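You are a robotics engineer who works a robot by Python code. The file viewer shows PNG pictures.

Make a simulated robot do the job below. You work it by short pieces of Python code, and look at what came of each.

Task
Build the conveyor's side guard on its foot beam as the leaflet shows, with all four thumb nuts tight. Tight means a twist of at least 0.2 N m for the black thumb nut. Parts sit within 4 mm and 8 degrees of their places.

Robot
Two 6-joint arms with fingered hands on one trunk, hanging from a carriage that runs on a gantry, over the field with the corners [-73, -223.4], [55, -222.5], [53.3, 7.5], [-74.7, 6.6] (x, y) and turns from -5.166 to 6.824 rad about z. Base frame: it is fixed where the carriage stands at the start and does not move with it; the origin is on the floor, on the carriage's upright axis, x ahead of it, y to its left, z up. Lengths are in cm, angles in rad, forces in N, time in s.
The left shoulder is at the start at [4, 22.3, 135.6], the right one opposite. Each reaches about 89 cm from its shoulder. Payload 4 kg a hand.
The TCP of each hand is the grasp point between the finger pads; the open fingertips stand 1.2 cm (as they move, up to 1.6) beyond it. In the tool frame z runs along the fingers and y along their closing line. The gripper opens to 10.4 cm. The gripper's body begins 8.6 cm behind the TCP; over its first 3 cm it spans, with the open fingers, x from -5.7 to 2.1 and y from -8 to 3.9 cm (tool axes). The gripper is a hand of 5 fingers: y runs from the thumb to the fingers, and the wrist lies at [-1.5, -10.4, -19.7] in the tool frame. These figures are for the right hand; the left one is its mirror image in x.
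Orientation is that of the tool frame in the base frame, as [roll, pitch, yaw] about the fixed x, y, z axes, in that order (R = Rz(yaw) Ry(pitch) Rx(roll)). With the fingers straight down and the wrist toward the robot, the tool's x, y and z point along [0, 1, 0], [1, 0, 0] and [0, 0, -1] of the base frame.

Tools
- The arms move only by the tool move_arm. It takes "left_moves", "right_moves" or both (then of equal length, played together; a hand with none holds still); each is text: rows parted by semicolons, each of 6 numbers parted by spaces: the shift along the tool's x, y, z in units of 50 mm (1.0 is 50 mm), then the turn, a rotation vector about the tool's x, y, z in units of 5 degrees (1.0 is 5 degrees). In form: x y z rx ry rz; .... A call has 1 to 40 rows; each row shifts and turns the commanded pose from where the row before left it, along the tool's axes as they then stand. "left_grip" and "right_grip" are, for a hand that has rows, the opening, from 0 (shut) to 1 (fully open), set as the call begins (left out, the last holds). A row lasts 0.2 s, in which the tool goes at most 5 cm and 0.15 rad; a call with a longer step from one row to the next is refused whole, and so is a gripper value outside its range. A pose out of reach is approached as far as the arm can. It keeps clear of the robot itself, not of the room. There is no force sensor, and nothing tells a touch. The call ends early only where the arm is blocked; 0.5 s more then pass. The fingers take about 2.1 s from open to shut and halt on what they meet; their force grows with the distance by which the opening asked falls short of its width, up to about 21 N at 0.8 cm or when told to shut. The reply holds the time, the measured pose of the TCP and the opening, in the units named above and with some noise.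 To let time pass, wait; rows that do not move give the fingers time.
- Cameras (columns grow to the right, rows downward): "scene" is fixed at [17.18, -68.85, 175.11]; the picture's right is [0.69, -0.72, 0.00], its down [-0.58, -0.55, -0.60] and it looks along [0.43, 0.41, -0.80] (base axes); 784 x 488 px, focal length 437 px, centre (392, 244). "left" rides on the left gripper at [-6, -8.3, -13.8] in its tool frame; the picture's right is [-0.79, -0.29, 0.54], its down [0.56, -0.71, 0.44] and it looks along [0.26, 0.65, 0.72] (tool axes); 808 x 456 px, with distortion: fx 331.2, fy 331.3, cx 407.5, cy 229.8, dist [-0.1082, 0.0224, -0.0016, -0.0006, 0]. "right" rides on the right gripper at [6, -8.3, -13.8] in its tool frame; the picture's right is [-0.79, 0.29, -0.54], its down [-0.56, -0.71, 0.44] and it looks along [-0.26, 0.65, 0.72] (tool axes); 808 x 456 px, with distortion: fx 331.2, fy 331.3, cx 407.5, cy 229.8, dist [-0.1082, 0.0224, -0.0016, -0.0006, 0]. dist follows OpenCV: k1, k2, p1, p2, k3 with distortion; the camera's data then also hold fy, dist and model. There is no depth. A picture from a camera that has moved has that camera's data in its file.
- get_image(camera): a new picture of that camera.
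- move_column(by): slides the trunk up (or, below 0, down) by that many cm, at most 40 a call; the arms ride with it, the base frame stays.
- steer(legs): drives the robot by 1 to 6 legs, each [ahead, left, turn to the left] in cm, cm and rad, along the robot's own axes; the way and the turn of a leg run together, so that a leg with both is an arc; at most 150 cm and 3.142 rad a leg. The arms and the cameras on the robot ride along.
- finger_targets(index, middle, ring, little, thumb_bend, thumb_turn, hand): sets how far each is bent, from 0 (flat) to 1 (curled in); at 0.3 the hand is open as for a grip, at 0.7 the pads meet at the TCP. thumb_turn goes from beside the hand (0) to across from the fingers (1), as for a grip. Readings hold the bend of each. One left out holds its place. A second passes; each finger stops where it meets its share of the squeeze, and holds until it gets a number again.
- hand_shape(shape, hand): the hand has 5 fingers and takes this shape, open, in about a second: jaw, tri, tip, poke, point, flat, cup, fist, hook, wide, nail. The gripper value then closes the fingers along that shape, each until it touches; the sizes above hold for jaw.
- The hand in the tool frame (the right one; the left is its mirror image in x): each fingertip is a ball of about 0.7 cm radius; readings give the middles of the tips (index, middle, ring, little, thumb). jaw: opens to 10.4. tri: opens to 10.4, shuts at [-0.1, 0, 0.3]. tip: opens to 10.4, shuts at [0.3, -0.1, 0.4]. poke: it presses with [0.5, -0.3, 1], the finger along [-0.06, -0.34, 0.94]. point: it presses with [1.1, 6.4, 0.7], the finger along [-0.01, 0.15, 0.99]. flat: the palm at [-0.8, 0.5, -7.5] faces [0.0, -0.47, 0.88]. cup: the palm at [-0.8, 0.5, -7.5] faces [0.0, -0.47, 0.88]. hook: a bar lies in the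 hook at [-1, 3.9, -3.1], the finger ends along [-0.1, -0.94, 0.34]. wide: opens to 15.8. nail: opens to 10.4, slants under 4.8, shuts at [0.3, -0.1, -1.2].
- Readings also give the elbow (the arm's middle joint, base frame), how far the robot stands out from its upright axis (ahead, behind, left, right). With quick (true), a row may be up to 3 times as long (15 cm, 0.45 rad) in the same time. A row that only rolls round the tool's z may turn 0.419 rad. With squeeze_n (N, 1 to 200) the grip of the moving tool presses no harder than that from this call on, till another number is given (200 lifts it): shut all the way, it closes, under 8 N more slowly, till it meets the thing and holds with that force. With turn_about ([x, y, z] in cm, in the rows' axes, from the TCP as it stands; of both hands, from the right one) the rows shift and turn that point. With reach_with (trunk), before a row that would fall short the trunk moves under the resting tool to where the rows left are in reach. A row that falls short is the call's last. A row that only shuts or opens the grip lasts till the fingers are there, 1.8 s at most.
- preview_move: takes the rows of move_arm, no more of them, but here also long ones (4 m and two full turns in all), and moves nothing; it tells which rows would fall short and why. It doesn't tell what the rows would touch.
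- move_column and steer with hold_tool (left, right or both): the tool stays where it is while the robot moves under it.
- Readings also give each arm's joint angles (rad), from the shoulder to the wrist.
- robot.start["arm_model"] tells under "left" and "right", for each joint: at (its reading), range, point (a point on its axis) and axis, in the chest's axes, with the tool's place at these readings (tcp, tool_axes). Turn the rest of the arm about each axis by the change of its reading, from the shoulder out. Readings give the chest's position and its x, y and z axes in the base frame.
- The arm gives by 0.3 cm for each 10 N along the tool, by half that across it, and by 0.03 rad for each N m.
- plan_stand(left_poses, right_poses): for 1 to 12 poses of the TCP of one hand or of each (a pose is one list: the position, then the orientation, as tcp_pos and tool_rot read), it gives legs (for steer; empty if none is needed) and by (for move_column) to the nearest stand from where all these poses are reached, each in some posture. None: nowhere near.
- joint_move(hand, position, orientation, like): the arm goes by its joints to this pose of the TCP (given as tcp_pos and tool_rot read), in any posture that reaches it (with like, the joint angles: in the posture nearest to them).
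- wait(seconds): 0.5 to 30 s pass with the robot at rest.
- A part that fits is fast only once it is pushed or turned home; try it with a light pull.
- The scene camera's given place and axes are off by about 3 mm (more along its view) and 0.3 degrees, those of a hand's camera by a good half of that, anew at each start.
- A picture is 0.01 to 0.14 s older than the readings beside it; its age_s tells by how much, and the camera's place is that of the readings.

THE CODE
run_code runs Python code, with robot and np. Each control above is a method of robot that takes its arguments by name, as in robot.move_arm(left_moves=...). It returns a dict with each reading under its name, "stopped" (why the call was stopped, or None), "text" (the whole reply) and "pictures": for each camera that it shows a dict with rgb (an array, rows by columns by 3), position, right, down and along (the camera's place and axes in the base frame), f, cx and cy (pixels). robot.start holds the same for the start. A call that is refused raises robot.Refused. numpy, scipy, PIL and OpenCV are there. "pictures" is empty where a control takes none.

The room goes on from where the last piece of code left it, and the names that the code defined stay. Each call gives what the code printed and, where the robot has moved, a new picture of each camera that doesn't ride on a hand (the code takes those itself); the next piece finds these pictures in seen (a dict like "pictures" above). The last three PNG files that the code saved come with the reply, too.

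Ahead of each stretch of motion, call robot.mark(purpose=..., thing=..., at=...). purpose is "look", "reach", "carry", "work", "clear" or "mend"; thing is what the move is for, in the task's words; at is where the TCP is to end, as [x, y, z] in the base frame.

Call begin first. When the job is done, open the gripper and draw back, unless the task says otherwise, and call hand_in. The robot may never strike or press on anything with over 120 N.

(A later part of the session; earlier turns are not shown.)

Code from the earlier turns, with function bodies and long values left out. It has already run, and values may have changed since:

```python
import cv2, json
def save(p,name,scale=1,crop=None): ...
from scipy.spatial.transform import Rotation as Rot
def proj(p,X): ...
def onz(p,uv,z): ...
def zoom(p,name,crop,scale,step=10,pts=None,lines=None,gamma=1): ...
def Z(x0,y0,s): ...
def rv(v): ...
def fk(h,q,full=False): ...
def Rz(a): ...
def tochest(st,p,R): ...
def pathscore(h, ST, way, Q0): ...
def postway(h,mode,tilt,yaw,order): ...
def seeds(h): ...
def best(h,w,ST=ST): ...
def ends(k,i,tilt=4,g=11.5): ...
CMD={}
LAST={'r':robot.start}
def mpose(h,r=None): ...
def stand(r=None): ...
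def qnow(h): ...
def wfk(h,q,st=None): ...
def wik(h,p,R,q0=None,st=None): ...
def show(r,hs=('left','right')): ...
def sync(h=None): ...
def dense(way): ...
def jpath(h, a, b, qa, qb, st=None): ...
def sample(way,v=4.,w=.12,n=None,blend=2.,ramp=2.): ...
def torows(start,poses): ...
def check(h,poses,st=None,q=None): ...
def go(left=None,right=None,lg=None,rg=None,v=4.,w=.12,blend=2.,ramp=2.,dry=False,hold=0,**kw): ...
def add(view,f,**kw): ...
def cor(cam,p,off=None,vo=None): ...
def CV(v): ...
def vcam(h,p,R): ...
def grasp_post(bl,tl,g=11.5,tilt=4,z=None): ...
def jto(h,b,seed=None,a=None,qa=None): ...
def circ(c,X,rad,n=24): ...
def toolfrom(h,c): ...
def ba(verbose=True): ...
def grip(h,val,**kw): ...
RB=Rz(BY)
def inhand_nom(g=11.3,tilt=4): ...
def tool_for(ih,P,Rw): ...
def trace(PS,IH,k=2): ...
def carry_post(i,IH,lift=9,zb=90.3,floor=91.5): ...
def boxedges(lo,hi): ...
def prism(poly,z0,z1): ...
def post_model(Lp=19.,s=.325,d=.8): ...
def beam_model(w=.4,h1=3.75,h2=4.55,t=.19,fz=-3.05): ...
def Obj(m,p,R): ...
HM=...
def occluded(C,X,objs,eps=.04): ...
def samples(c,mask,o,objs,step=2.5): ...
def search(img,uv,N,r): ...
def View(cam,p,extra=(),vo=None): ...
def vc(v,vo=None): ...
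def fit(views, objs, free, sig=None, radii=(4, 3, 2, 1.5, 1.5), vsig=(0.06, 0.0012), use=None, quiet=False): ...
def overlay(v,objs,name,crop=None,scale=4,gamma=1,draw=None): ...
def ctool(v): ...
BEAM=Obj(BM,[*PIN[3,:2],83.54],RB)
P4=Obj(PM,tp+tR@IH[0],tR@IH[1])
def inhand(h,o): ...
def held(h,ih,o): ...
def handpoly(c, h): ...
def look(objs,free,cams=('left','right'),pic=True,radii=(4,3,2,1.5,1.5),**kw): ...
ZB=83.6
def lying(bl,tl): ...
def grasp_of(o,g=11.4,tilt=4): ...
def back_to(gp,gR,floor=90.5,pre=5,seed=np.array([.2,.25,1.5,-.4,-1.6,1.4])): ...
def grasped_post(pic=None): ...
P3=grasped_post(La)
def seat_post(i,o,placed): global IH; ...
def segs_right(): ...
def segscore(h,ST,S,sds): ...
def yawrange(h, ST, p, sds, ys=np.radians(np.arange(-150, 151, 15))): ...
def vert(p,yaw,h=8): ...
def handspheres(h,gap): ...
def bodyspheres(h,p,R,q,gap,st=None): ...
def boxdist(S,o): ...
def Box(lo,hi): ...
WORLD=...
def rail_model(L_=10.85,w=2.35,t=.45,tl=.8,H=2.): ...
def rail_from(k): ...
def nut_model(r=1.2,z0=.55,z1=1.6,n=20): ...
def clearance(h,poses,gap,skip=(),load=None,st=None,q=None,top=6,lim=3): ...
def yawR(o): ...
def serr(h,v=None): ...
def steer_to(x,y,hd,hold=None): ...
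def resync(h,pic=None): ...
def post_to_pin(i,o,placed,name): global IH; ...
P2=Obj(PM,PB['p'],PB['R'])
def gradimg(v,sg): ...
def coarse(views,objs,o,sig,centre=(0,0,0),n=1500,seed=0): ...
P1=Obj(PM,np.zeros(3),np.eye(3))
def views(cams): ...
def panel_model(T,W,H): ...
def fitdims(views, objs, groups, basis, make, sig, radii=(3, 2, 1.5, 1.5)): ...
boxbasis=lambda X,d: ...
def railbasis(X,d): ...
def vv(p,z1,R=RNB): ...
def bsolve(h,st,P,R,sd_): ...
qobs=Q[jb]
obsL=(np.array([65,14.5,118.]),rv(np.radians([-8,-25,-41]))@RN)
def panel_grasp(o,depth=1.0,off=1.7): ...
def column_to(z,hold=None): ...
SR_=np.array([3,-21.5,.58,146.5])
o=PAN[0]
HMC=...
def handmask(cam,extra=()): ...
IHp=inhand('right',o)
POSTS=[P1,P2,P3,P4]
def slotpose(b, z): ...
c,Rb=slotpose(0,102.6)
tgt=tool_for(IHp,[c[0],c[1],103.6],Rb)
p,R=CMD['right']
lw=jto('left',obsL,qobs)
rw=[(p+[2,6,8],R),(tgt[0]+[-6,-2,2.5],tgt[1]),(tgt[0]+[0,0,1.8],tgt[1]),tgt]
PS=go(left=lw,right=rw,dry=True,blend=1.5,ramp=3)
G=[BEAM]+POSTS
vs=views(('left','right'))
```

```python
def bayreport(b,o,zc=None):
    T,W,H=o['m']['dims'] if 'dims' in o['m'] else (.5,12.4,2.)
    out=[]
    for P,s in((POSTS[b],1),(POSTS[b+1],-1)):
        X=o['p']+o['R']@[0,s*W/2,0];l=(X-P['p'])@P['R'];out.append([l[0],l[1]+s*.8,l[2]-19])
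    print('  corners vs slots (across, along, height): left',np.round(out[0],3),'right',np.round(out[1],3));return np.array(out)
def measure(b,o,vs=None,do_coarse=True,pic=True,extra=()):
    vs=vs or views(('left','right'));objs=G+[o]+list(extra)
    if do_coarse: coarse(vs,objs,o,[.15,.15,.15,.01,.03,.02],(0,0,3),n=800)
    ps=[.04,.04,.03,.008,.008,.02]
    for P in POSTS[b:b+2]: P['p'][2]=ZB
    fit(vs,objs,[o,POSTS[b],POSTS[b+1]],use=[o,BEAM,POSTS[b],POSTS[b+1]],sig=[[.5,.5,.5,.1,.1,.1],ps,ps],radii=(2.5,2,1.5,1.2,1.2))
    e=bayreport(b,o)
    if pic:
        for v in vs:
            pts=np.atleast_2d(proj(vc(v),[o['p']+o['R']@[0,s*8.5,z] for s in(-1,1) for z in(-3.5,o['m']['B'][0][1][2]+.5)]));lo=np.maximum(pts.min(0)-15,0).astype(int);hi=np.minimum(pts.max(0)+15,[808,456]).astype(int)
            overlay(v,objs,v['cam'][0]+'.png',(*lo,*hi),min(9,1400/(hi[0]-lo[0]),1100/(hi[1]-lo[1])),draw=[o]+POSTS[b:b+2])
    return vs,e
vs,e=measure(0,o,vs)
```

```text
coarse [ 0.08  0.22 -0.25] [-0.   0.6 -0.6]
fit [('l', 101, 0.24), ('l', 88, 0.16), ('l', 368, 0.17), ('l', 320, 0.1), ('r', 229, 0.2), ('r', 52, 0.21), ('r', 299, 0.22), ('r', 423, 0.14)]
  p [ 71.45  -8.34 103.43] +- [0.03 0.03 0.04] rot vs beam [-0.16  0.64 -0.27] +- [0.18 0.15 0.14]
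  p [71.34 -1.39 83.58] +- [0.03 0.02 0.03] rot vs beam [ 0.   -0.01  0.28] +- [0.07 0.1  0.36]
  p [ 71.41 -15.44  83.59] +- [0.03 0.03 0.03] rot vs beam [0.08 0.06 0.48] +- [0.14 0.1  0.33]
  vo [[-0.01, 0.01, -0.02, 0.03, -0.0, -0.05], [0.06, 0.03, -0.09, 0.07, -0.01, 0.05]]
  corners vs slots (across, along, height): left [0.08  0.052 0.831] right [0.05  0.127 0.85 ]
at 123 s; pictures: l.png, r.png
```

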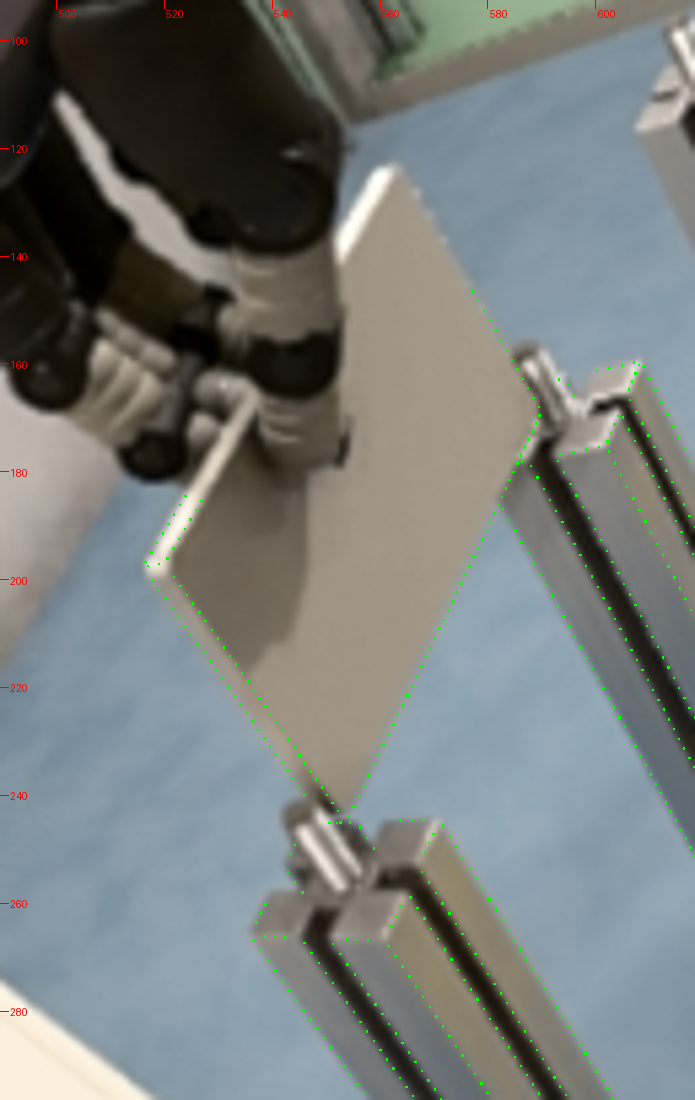

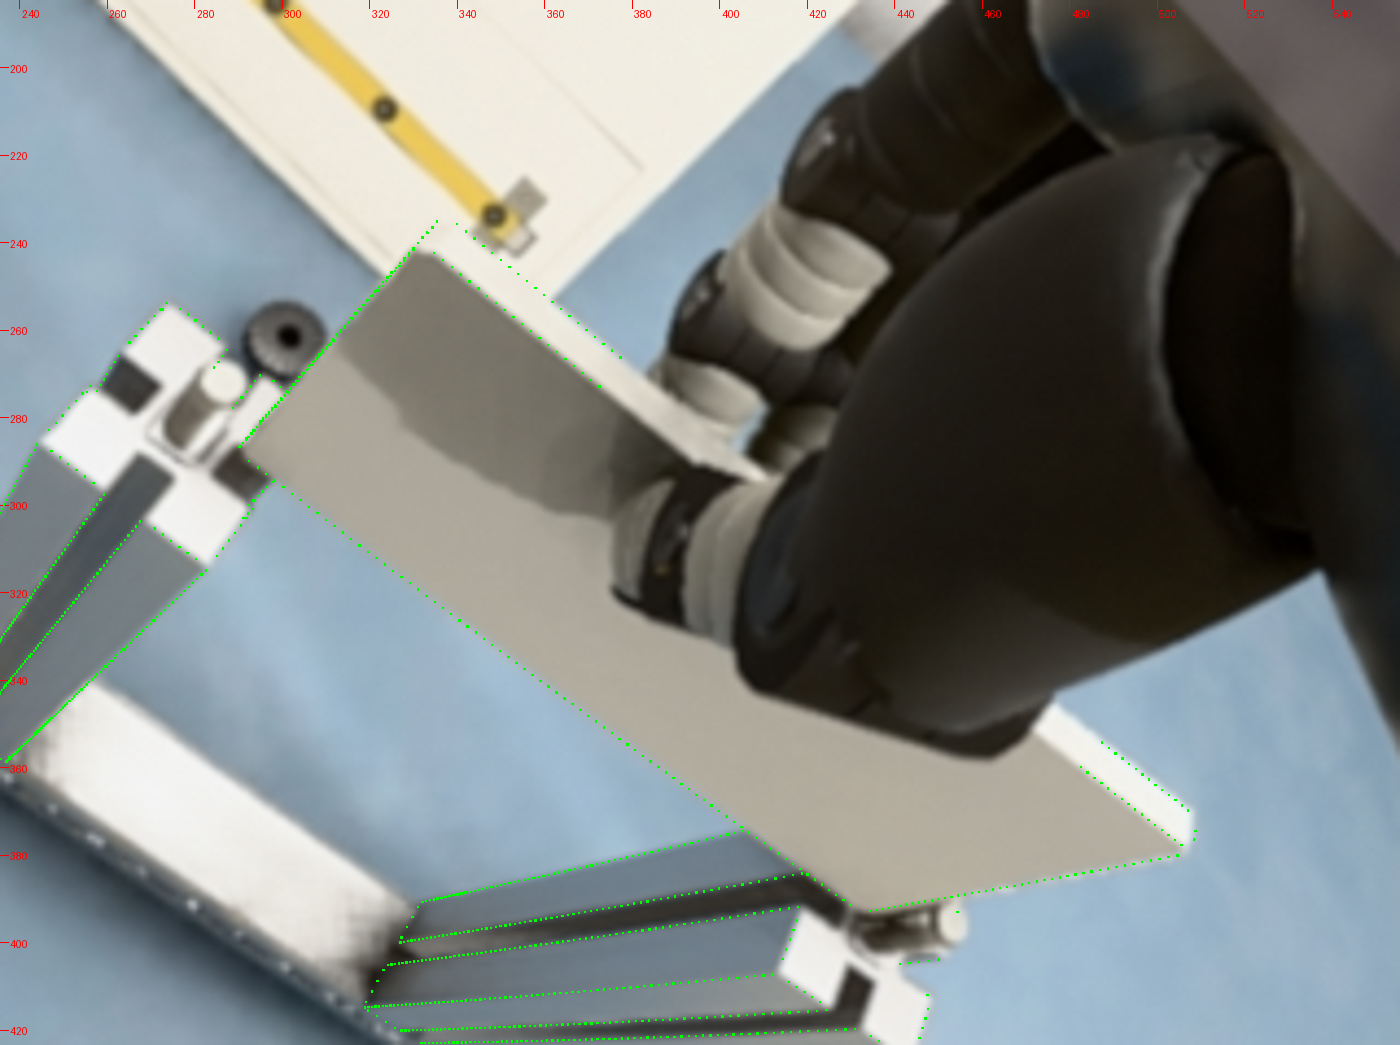

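```python
def to_slot(b,o,zs,v=.6,h='right',dx=0,dy=0,**kw):
    ih=inhand(h,o);W=[]
    for z in zs:
        c,Rb=slotpose(b,min(z,102.6));W.append(tool_for(ih,[c[0]+dx,c[1]+dy,z],Rb))
    r=go(**{h:W},v=v,w=.02,blend=.2,**kw);held(h,ih,o);return r
robot.mark(purpose='work',thing='first grey panel into the slots',at=[71.5,-6.8,89.8])
r=to_slot(0,o,[102.95,101.6],v=.4)
vs,e=measure(0,o);print(r['right_fingertips'])
```

```text
t 124.6 stopped None stand [  2.96  -21.31    0.576 146.31 ]
  right [ 71.61  -6.97 108.33] [3.106, 0.0, 1.699] gap 0.0 err [ 0.14 -0.09  0.45] rot [ 0.1 -0.1 -0.2] q [ 0.56 -0.14  1.32 -0.44 -1.27  0.48]
  coarse [ 0.35 -0.04 -0.02] [ 1.1  1.9 -3.2]
fit [('l', 71, 0.54), ('l', 90, 0.18), ('l', 371, 0.15), ('l', 308, 0.11), ('r', 151, 0.25), ('r', 50, 0.2), ('r', 436, 0.17), ('r', 424, 0.18)]
  p [ 71.62  -8.04 101.54] +- [0.03 0.05 0.05] rot vs beam [ 4.96  1.98 -2.65] +- [0.37 0.24 0.21]
  p [71.33 -1.42 83.6 ] +- [0.03 0.02 0.03] rot vs beam [-1.21  0.    0.17] +- [0.06 0.1  0.27]
  p [ 71.4  -15.43  83.6 ] +- [0.03 0.03 0.03] rot vs beam [0.13 0.2  0.49] +- [0.14 0.1  0.31]
  vo [[-0.04, 0.03, -0.03, 0.01, 0.0, -0.06], [0.04, -0.0, 0.04, -0.03, -0.01, -0.0]]
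  corners vs slots (across, along, height): left [ 0.528 -0.04  -0.539] right [-0.083  0.462 -1.591]
[[0.6, 0.49, 0.36], [-1.03, 0.48, 0.45], [-2.64, 0.35, -0.04], [-4.39, 0.17, -1.21], [0.12, -0.79, 0.22]]
at 125 s; pictures: scene, l.png, r.png
```

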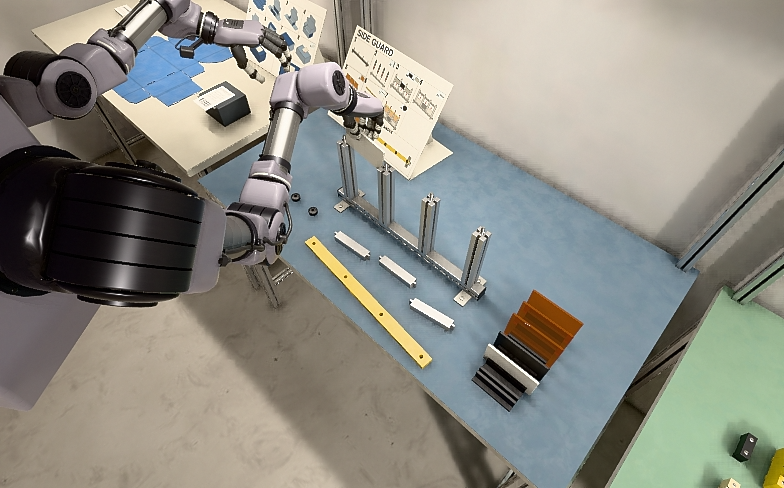

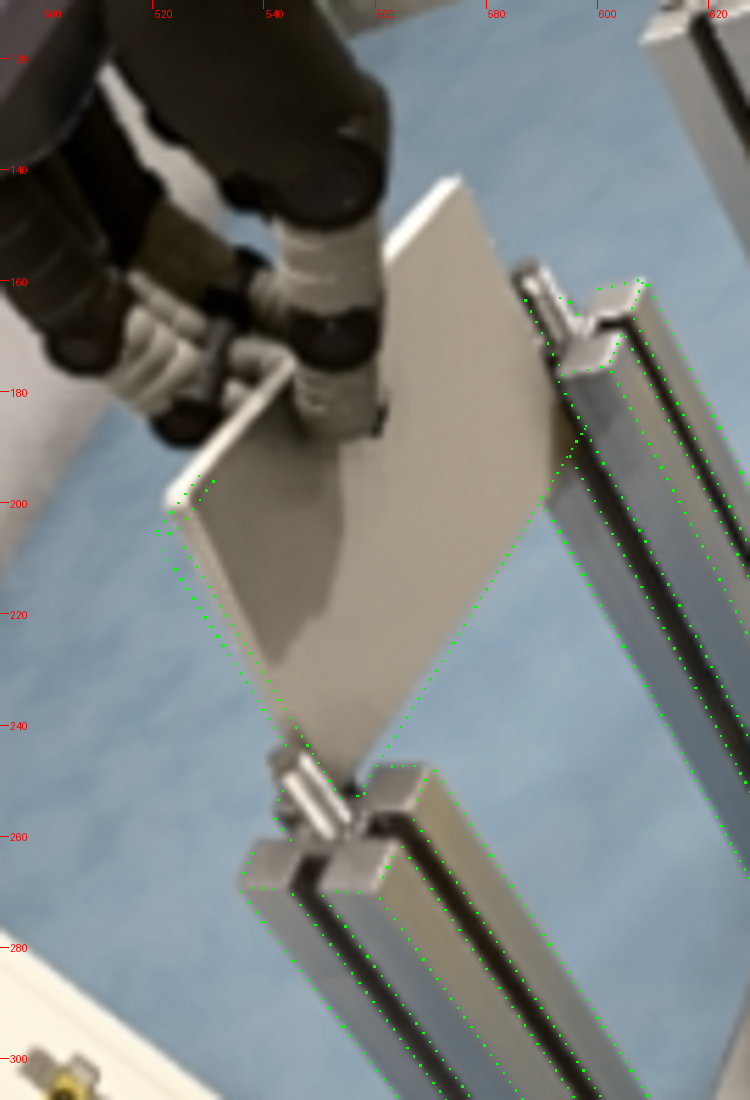

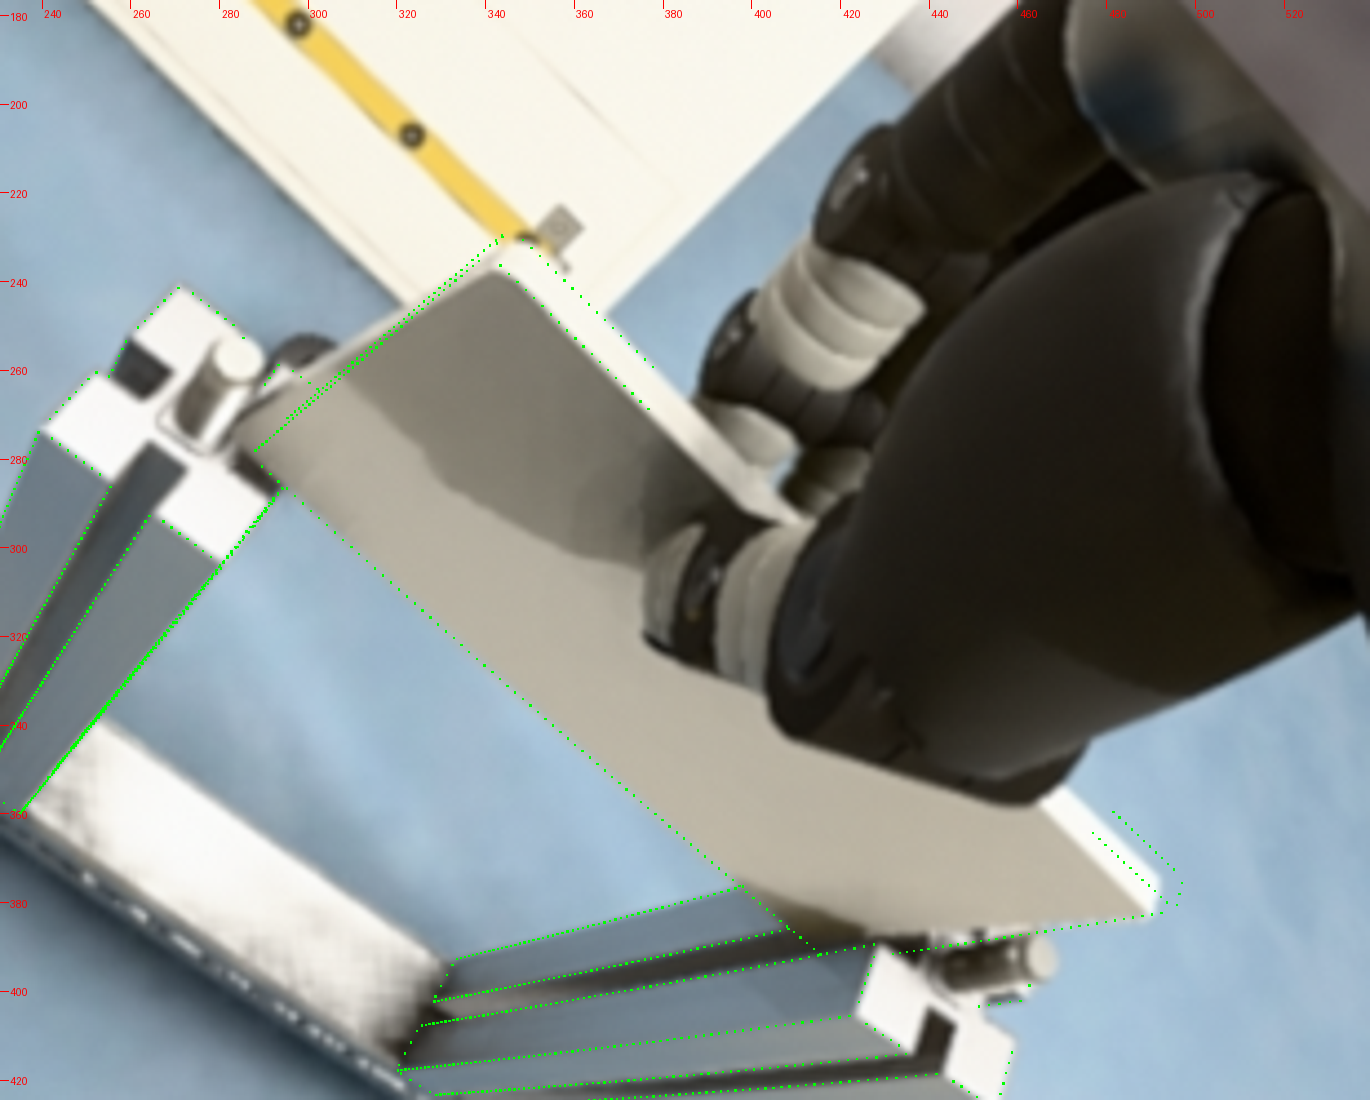

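```python
o['R']=rv(np.radians([7,0,0]))@RB;o['p']=np.array([71.42,-7.8,101.85])
coarse(vs,G+[o],o,[.12,.15,.15,.03,.02,.015],(0,0,3),n=2500)
vs,e=measure(0,o,vs,do_coarse=False)
zoom(vs[1]['p'],'r2.png',(235,235,315,315),14,10);zoom(vs[0]['p'],'l.png',(525,225,585,285),16,10)
print(toolfrom('right',vs[1]['p'])[0]-CMD['right'][0])
```

```text
coarse [ 0.08  0.15 -0.  ] [ 3.2  0.  -0.4]
fit [('l', 91, 0.16), ('l', 89, 0.17), ('l', 371, 0.15), ('l', 308, 0.11), ('r', 221, 0.16), ('r', 50, 0.23), ('r', 439, 0.16), ('r', 424, 0.18)]
  p [ 71.51  -7.47 101.83] +- [0.03 0.03 0.04] rot vs beam [10.18  0.05 -0.19] +- [0.17 0.16 0.14]
  p [71.33 -1.43 83.59] +- [0.03 0.02 0.03] rot vs beam [-1.25  0.    0.13] +- [0.06 0.1  0.27]
  p [ 71.4  -15.43  83.59] +- [0.03 0.03 0.03] rot vs beam [0.14 0.21 0.49] +- [0.14 0.1  0.31]
  vo [[-0.05, 0.03, -0.03, 0.02, -0.0, -0.04], [0.03, 0.0, 0.04, -0.04, -0.02, 0.0]]
  corners vs slots (across, along, height): left [0.159 0.439 0.33 ] right [ 0.104  1.093 -1.861]
[0.08  0.107 0.534]
at 125 s; pictures: r.png, r2.png, l.png
```

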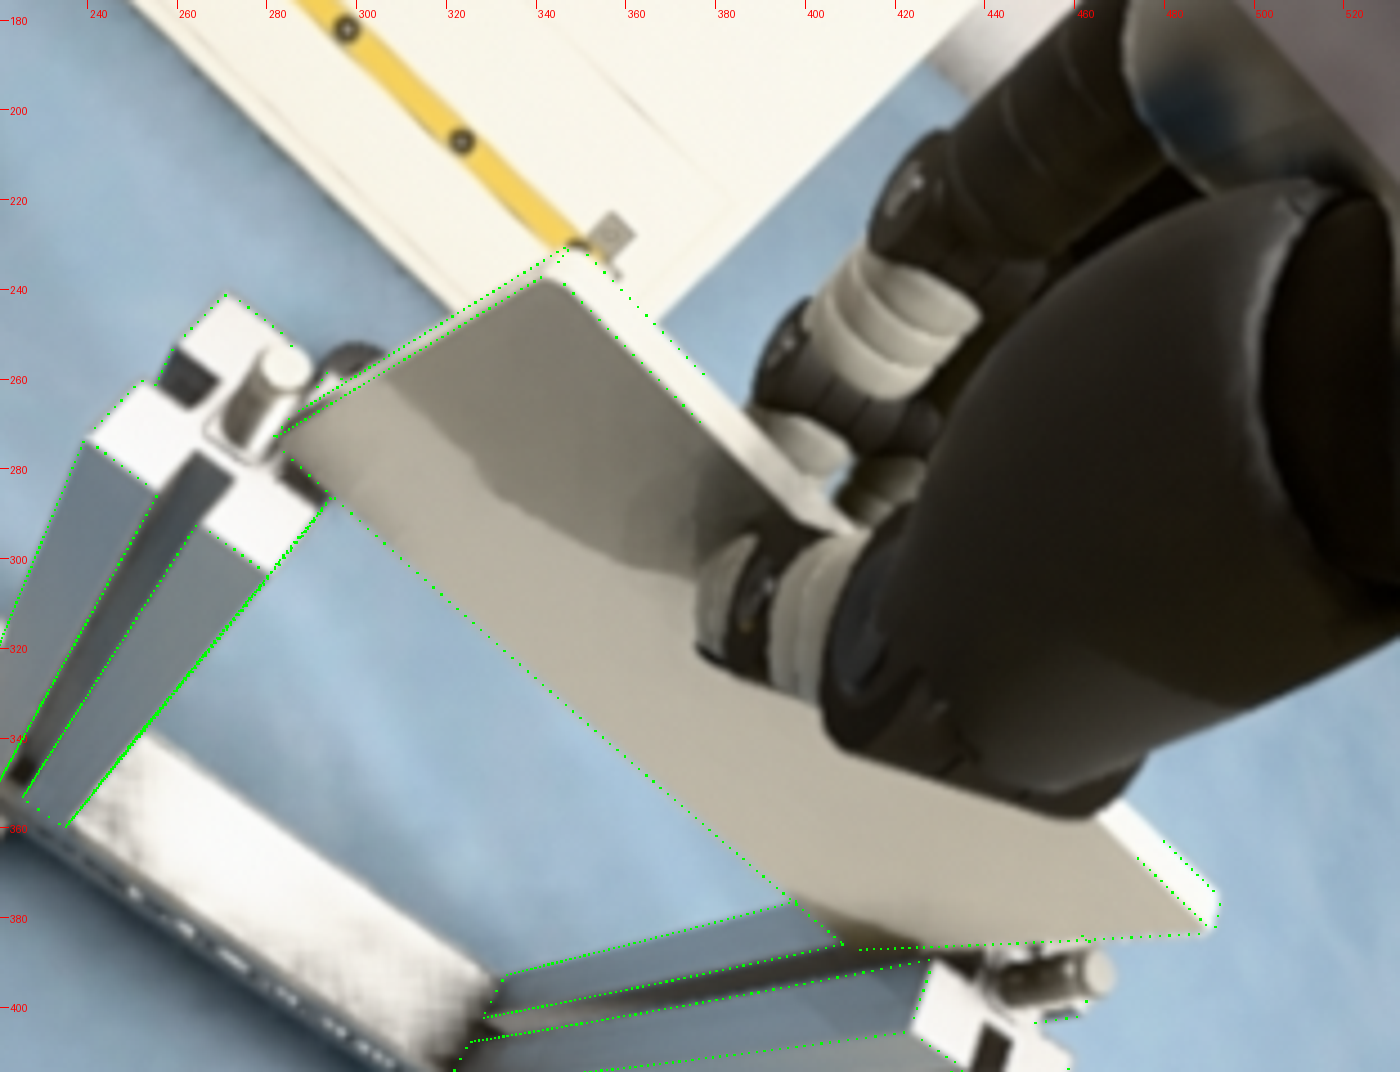

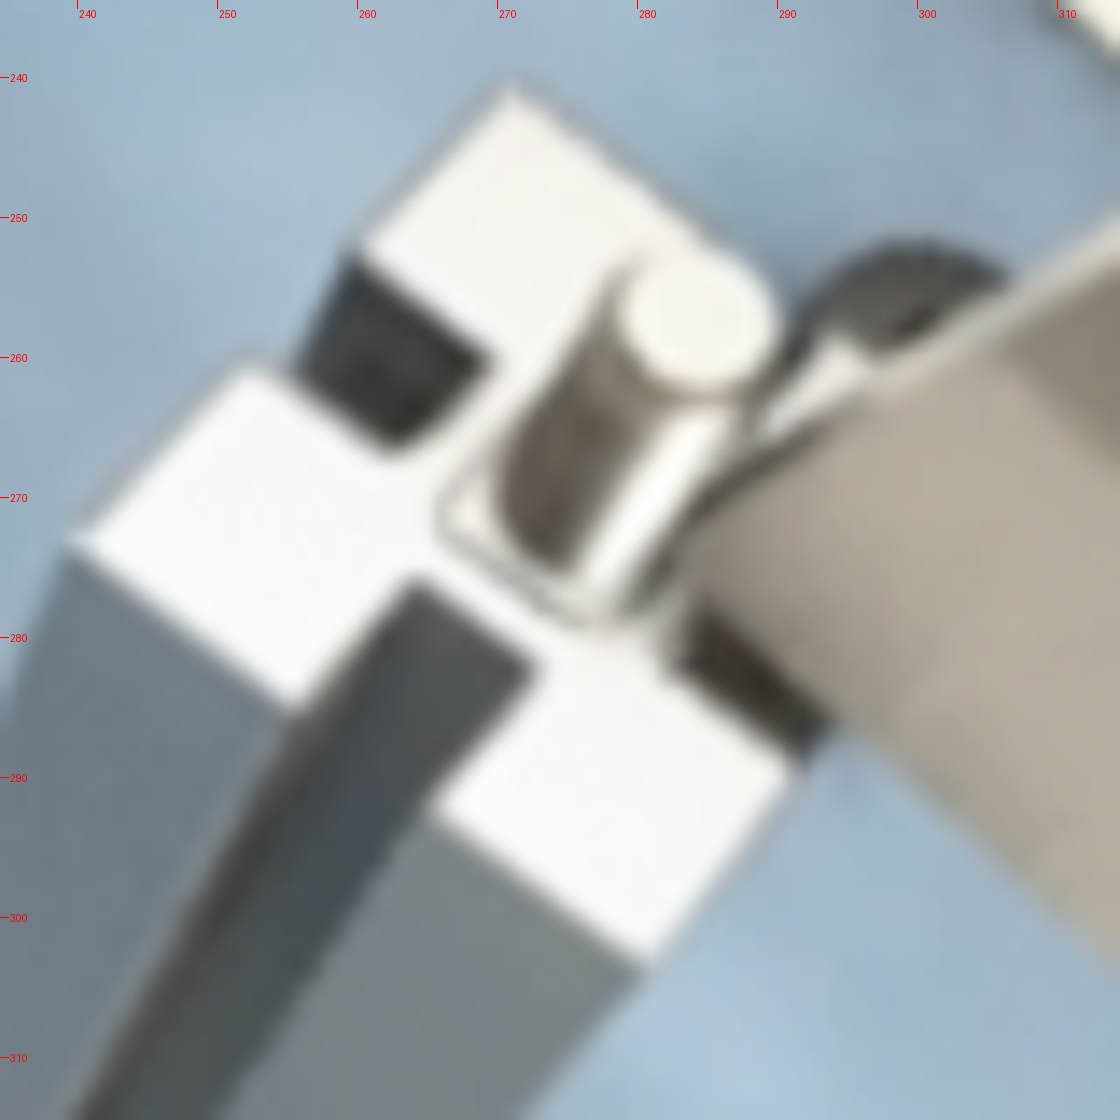

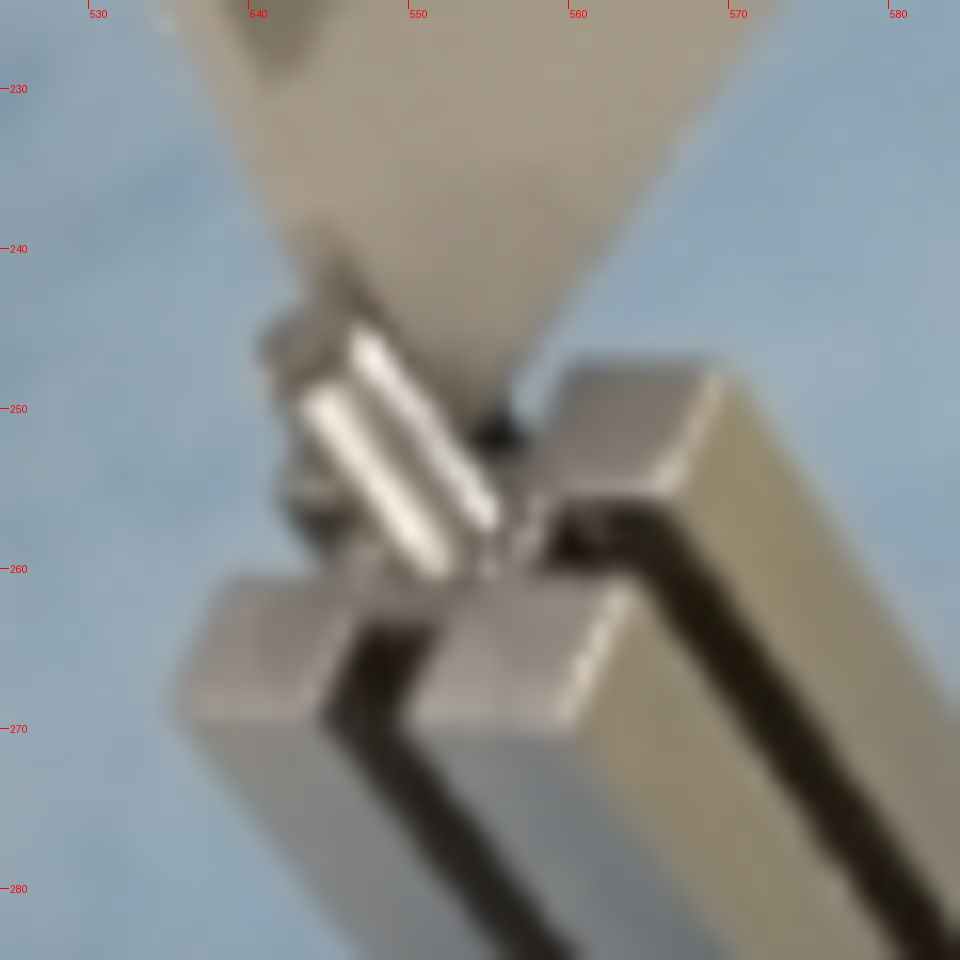

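```python
f=Z(235,235,14);c=vc(vs[1]);zt=(P1['p']+P1['R'][:,2]*19)[2]
for k,xy in dict(c1=(512,78),c2=(63,543),c3=(648,972),Lo1=(357,245),Lo2=(290,372),Li1=(500,360),Li2=(392,465),Fi1=(413,572),Fi2=(543,662),Fo1=(295,712),Fo2=(428,812),Ro=(795,775),Ri=(662,668)).items():
    print(k,((onz(c,f(*xy),zt)-P1['p'])@P1['R']).round(2),end='; ')
print();print('stud top',((onz(c,f(700,315),zt+2.05)-P1['p'])@P1['R']).round(2),[((onz(c,f(*xy),zt+2.05)-P1['p'])@P1['R']).round(2) for xy in[(620,300),(782,330)]])
print(inhand('right',o),IHp)
```

```text
c1 [ 1.5   1.52 19.03]; c2 [-1.54  1.51 19.03]; c3 [-1.49 -1.5  18.97]; Lo1 [ 0.36  1.49 19.03]; Lo2 [-0.31  1.32 19.03]; Li1 [ 0.35  0.69 19.02]; Li2 [-0.36  0.73 19.02]; Fi1 [-0.69  0.36 19.01]; Fi2 [-0.66 -0.32 18.99]; Fo1 [-1.51  0.33 19.01]; Fo2 [-1.51 -0.36 18.99]; Ro [-0.36 -1.47 18.97]; Ri [-0.34 -0.73 18.98]; 
stud top [ 0.02  0.01 21.05] [array([-0.15,  0.29, 21.06]), array([ 0.2 , -0.28, 21.04])]
(array([-0.582, -0.243,  6.041]), array([[-0.127,  0.976, -0.178],
       [ 0.991,  0.131,  0.012],
       [ 0.035, -0.174, -0.984]])) (array([-1.648, -0.519,  6.092]), array([[-0.114,  0.993, -0.004],
       [ 0.993,  0.114,  0.022],
       [ 0.023, -0.001, -1.   ]]))
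at 125 s; pictures: none, as the robot has not moved
```

```python
PM=post_model(19,.345)
for P in POSTS: P['m']=PM
tp,tR=toolfrom('right',vs[1]['p']);IHp=(tR.T@(o['p']-tp),tR.T@o['R'])
def corner_pose(b,side,hgt,roll,dy=0,dx=0,W=12.4):
    # pose of a plate whose lower corner on 'side' (+1 left, -1 right) is hgt over the post tops
    c,Rb=slotpose(b,102.6);R=Rb@rv([np.radians(roll),0,0])
    X=c+Rb@[dx,side*W/2+dy,hgt];return X-R@[0,side*W/2,0],R
for P in POSTS[:2]: P['R']=RB.copy()
P1['p'][:2]=[71.335,-1.41];P2['p'][:2]=[71.41,-15.43]
p,R=CMD['right'];b=tool_for(IHp,*corner_pose(0,-1,.9,4,dy=.22))
w=[(p+[0,0,2.9],R),b]
robot.mark(purpose='mend',thing='first grey panel',at=b[0].tolist())
print(b[0],p);PS=go(right=w,dry=True,v=.8,w=.03,blend=.3)
go(right=w,v=.8,w=.03,blend=.3);held('right',IHp,o)
vs,e=measure(0,o);print(toolfrom('right',vs[1]['p'])[0]-CMD['right'][0])
```

```text
[ 71.398  -6.81  110.397] [ 71.473  -6.879 107.877]
right n 10 margin 0.22 smin 0.43 dq 0.03 q [ 0.62 -0.18  1.28 -0.55 -1.35  0.44]
t 126.8 stopped None stand [  2.93  -21.28    0.576 146.3  ]
  right [ 71.51  -6.69 110.57] [3.122, 0.104, 1.701] gap 0.03 err [0.11 0.12 0.17] rot [ 0.2  0.2 -0. ] q [ 0.62 -0.18  1.28 -0.54 -1.35  0.44]
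  coarse [ 0.12 -0.1  -0.21] [-1.3 -1.2 -0. ]
fit [('l', 103, 0.21), ('l', 88, 0.16), ('l', 368, 0.26), ('l', 320, 0.17), ('r', 228, 0.19), ('r', 59, 0.22), ('r', 312, 0.26), ('r', 414, 0.2)]
  p [ 71.34  -8.62 104.13] +- [0.03 0.03 0.04] rot vs beam [-1.42  0.14 -0.23] +- [0.18 0.15 0.14]
  p [71.35 -1.43 83.58] +- [0.03 0.02 0.03] rot vs beam [-0.01 -0.05  0.43] +- [0.08 0.11 0.33]
  p [ 71.41 -15.44  83.59] +- [0.03 0.03 0.03] rot vs beam [0.08 0.06 0.57] +- [0.15 0.11 0.33]
  vo [[-0.02, 0.02, -0.02, 0.03, 0.01, -0.04], [-0.01, -0.04, -0.08, 0.0, 0.05, -0.03]]
  corners vs slots (across, along, height): left [-0.026 -0.196  1.4  ] right [-0.057 -0.152  1.691]
[0.061 0.054 0.067]
at 127 s; pictures: scene, l.png, r.png
```

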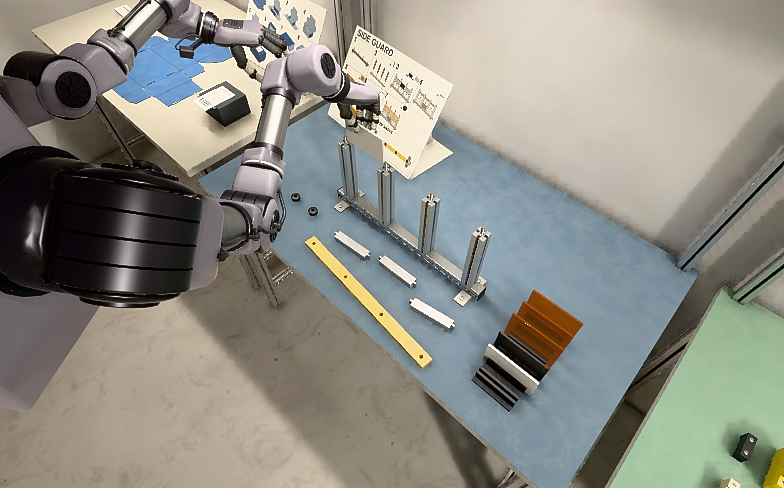

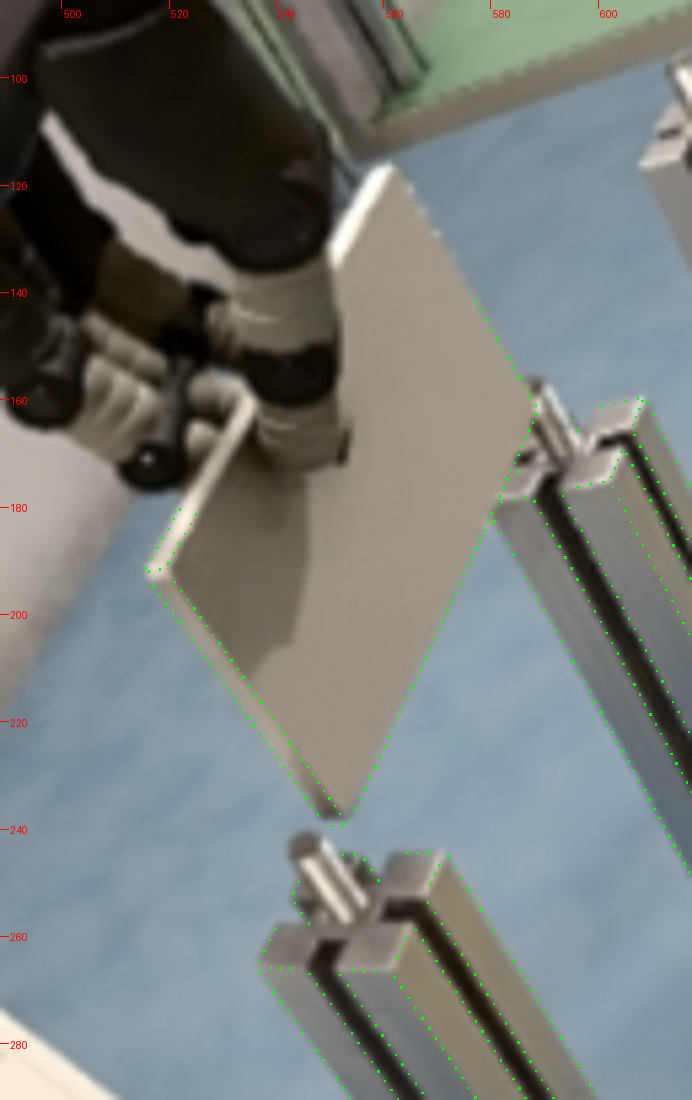

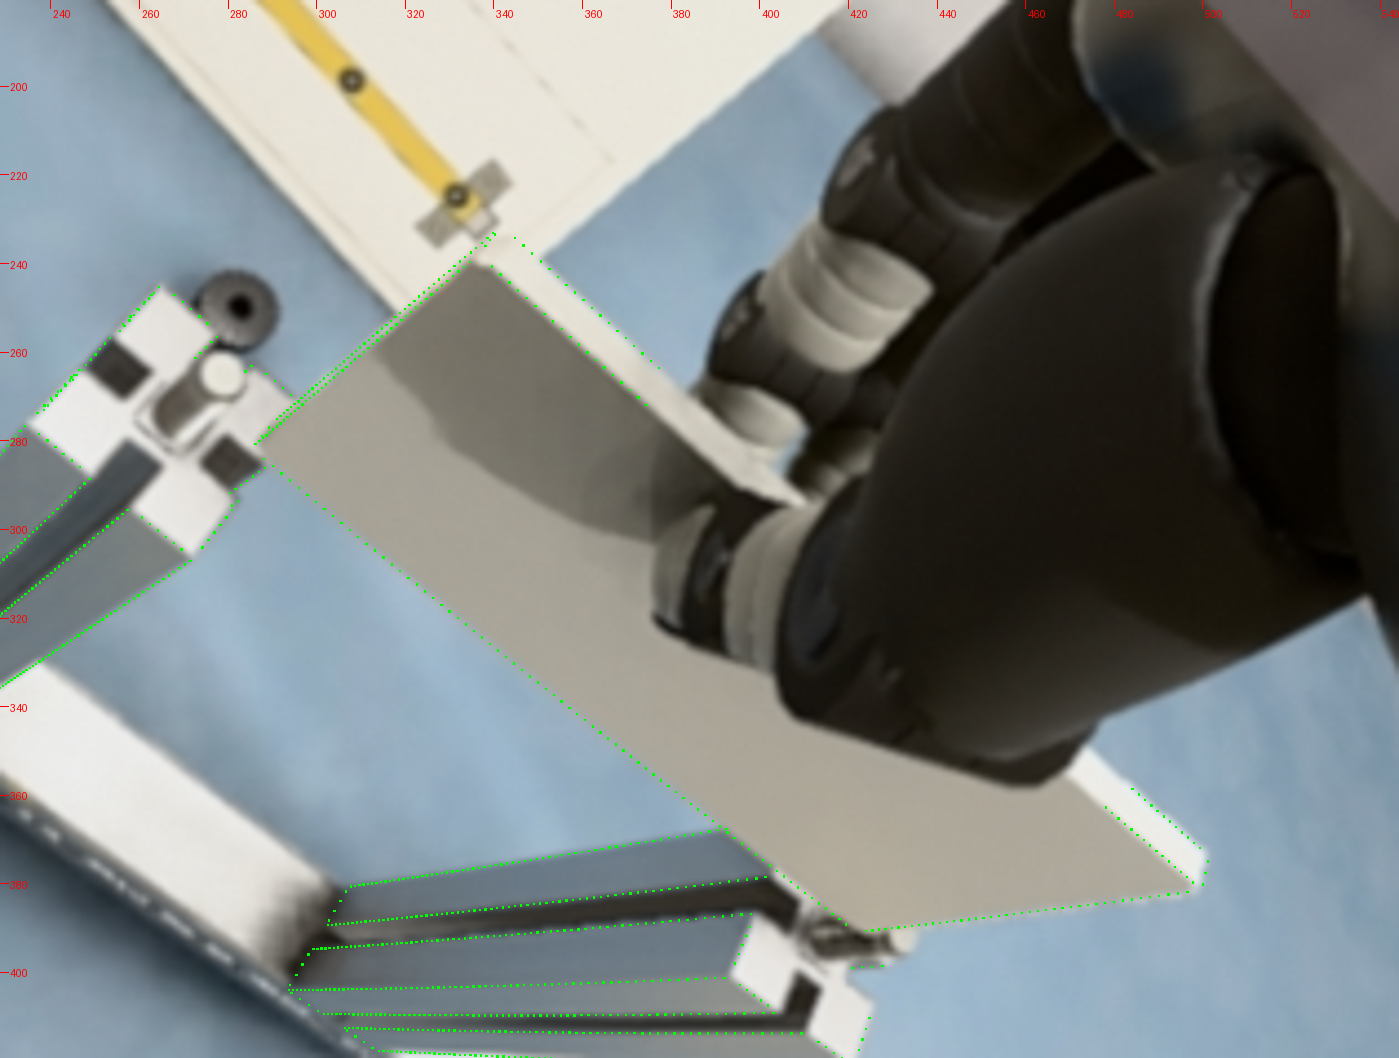

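```python
def move_obj(o,poses,h='right',v=.6,w=.025,**kw):
    ih=inhand(h,o);r=go(**{h:[tool_for(ih,*P) for P in poses]},v=v,w=w,blend=.1,**kw);held(h,ih,o);return r
move_obj(o,[corner_pose(0,-1,.3,3.5,dy=.2)])
vs,e=measure(0,o,pic=False);print(toolfrom('right',vs[1]['p'])[0]-CMD['right'][0])
```

```text
t 128.1 stopped None stand [  2.92  -21.28    0.576 146.3  ]
  right [ 71.52  -6.75 109.8 ] [3.107, 0.026, 1.701] gap 0.03 err [0.1  0.24 0.12] rot [-0.1  0.1 -0.2] q [ 0.58 -0.16  1.33 -0.47 -1.31  0.46]
  coarse [0.01 0.02 0.04] [-0.2 -0.1 -0.1]
fit [('l', 103, 0.17), ('l', 87, 0.11), ('l', 367, 0.27), ('l', 317, 0.18), ('r', 226, 0.22), ('r', 55, 0.25), ('r', 300, 0.31), ('r', 418, 0.21)]
  p [ 71.44  -8.24 103.33] +- [0.03 0.03 0.04] rot vs beam [ 3.22 -0.11 -0.19] +- [0.18 0.15 0.14]
  p [71.35 -1.44 83.58] +- [0.03 0.02 0.03] rot vs beam [-0.01 -0.09  0.32] +- [0.07 0.1  0.35]
  p [ 71.41 -15.44  83.59] +- [0.03 0.03 0.03] rot vs beam [0.11 0.01 0.54] +- [0.15 0.11 0.32]
  vo [[-0.01, 0.0, -0.03, 0.01, 0.01, -0.06], [0.03, -0.06, -0.05, 0.01, -0.0, 0.02]]
  corners vs slots (across, along, height): left [0.085 0.191 1.099] right [0.072 0.254 0.386]
[0.073 0.137 0.074]
at 128 s; pictures: scene
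```

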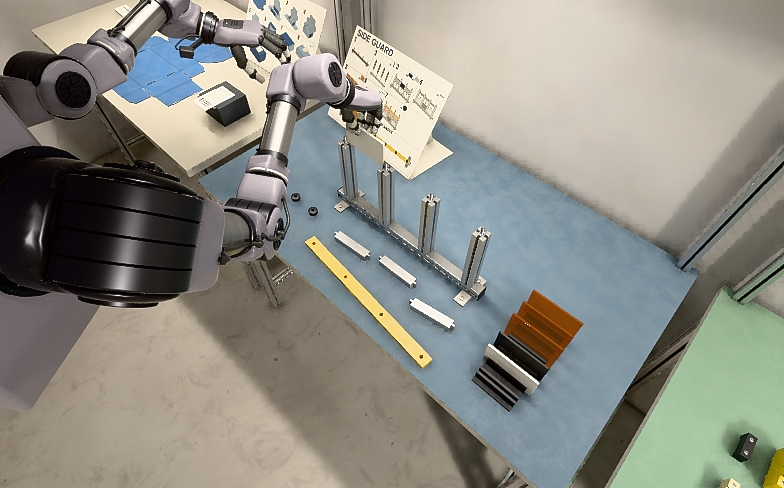

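```python
LOG=[]
def dq_of(h,tgt):
    q0=wik(h,*CMD[h])[0];q0=ik_fine(h,CMD[h],q0);return (ik_fine(h,tgt,q0)-q0)*1000
def ik_fine(h,pose,q):
    p,R=tochest(stand(),*pose)
    for k in range(4):
        pp,RR,P,X=fk(h,q,True);u,_,vt=np.linalg.svd(RR);RR=u@vt;e=np.r_[(p-pp)/30,Rot.from_matrix(R@RR.T).as_rotvec()];q=q+np.linalg.solve(np.vstack([np.cross(X,pp-P).T/30,X.T]),e)
    return q
def shift(o,d,h='right',v=.4,**kw):
    p,R=CMD[h];t=(p+d,R);print('  dq mrad',dq_of(h,t).round(1));r=go(**{h:[t]},v=v,**kw);o['p']=o['p']+d;return r
shift(o,np.array([-.02,0,-.27]))
vs,e=measure(0,o,pic=False,do_coarse=False);print(toolfrom('right',vs[1]['p'])[0]-CMD['right'][0])
```

```text
dq mrad [-3.1  0.2 -3.9 -0.6  6.5  2.8]
t 128.9 stopped None stand [  2.92  -21.29    0.576 146.3  ]
  right [ 71.52  -6.82 109.54] [3.107, 0.026, 1.701] gap 0.03 err [0.12 0.17 0.13] rot [-0.1  0.1 -0.2] q [ 0.58 -0.16  1.32 -0.47 -1.31  0.46]
fit [('l', 103, 0.16), ('l', 85, 0.16), ('l', 364, 0.25), ('l', 315, 0.17), ('r', 227, 0.21), ('r', 55, 0.21), ('r', 307, 0.32), ('r', 420, 0.2)]
  p [ 71.41  -8.27 103.05] +- [0.03 0.03 0.04] rot vs beam [ 3.2  -0.06 -0.21] +- [0.18 0.15 0.14]
  p [71.35 -1.44 83.58] +- [0.03 0.02 0.03] rot vs beam [ 0.   -0.06  0.27] +- [0.07 0.1  0.35]
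  p [ 71.41 -15.46  83.59] +- [0.03 0.03 0.03] rot vs beam [0.15 0.03 0.58] +- [0.14 0.1  0.32]
  vo [[-0.04, -0.0, -0.05, -0.0, -0.0, -0.07], [-0.01, -0.04, 0.02, -0.04, 0.02, 0.02]]
  corners vs slots (across, along, height): left [0.048 0.156 0.813] right [0.031 0.247 0.111]
[0.031 0.088 0.15 ]
at 129 s; pictures: scene
```

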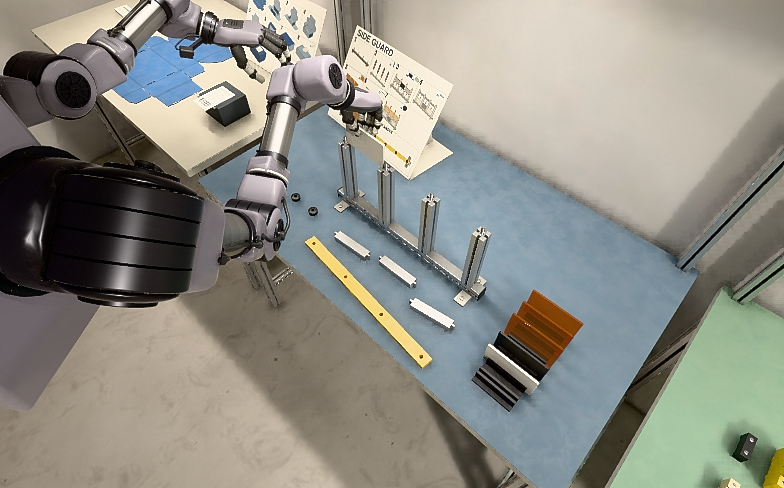

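```python
robot.mark(purpose='work',thing='first grey panel into the slots',at=[71.5,-6.8,89.8])
p,R=CMD['right'];d1=np.array([-.03,0,-.35]);d2=np.array([-.03,-.33,-.58])
go(right=[(p+d1,R),(p+d2,R)],v=.25,blend=.1);o['p']=o['p']+d2
vs,e=measure(0,o,do_coarse=False);print(toolfrom('right',vs[1]['p'])[0]-CMD['right'][0])
```

```text
t 130.4 stopped None stand [  2.92  -21.28    0.576 146.3  ]
  right [ 71.46  -7.14 108.96] [3.107, 0.026, 1.701] gap 0.02 err [0.09 0.18 0.13] rot [-0.1  0.1 -0.2] q [ 0.57 -0.15  1.33 -0.46 -1.3   0.47]
fit [('l', 102, 0.16), ('l', 88, 0.19), ('l', 366, 0.26), ('l', 309, 0.17), ('r', 223, 0.19), ('r', 51, 0.23), ('r', 308, 0.27), ('r', 425, 0.22)]
  p [ 71.34  -8.54 102.39] +- [0.03 0.03 0.04] rot vs beam [ 3.59  0.17 -0.2 ] +- [0.18 0.15 0.14]
  p [71.35 -1.44 83.58] +- [0.03 0.02 0.03] rot vs beam [-0.07 -0.08  0.14] +- [0.07 0.1  0.37]
  p [ 71.41 -15.46  83.59] +- [0.03 0.03 0.03] rot vs beam [ 0.28 -0.    0.52] +- [0.14 0.1  0.32]
  vo [[-0.04, 0.02, -0.03, 0.01, -0.01, -0.05], [0.03, -0.04, -0.04, -0.03, 0.02, 0.01]]
  corners vs slots (across, along, height): left [-0.019 -0.134  0.196] right [-0.041  0.029 -0.594]
[0.029 0.111 0.03 ]
at 130 s; pictures: scene, l.png, r.png
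```

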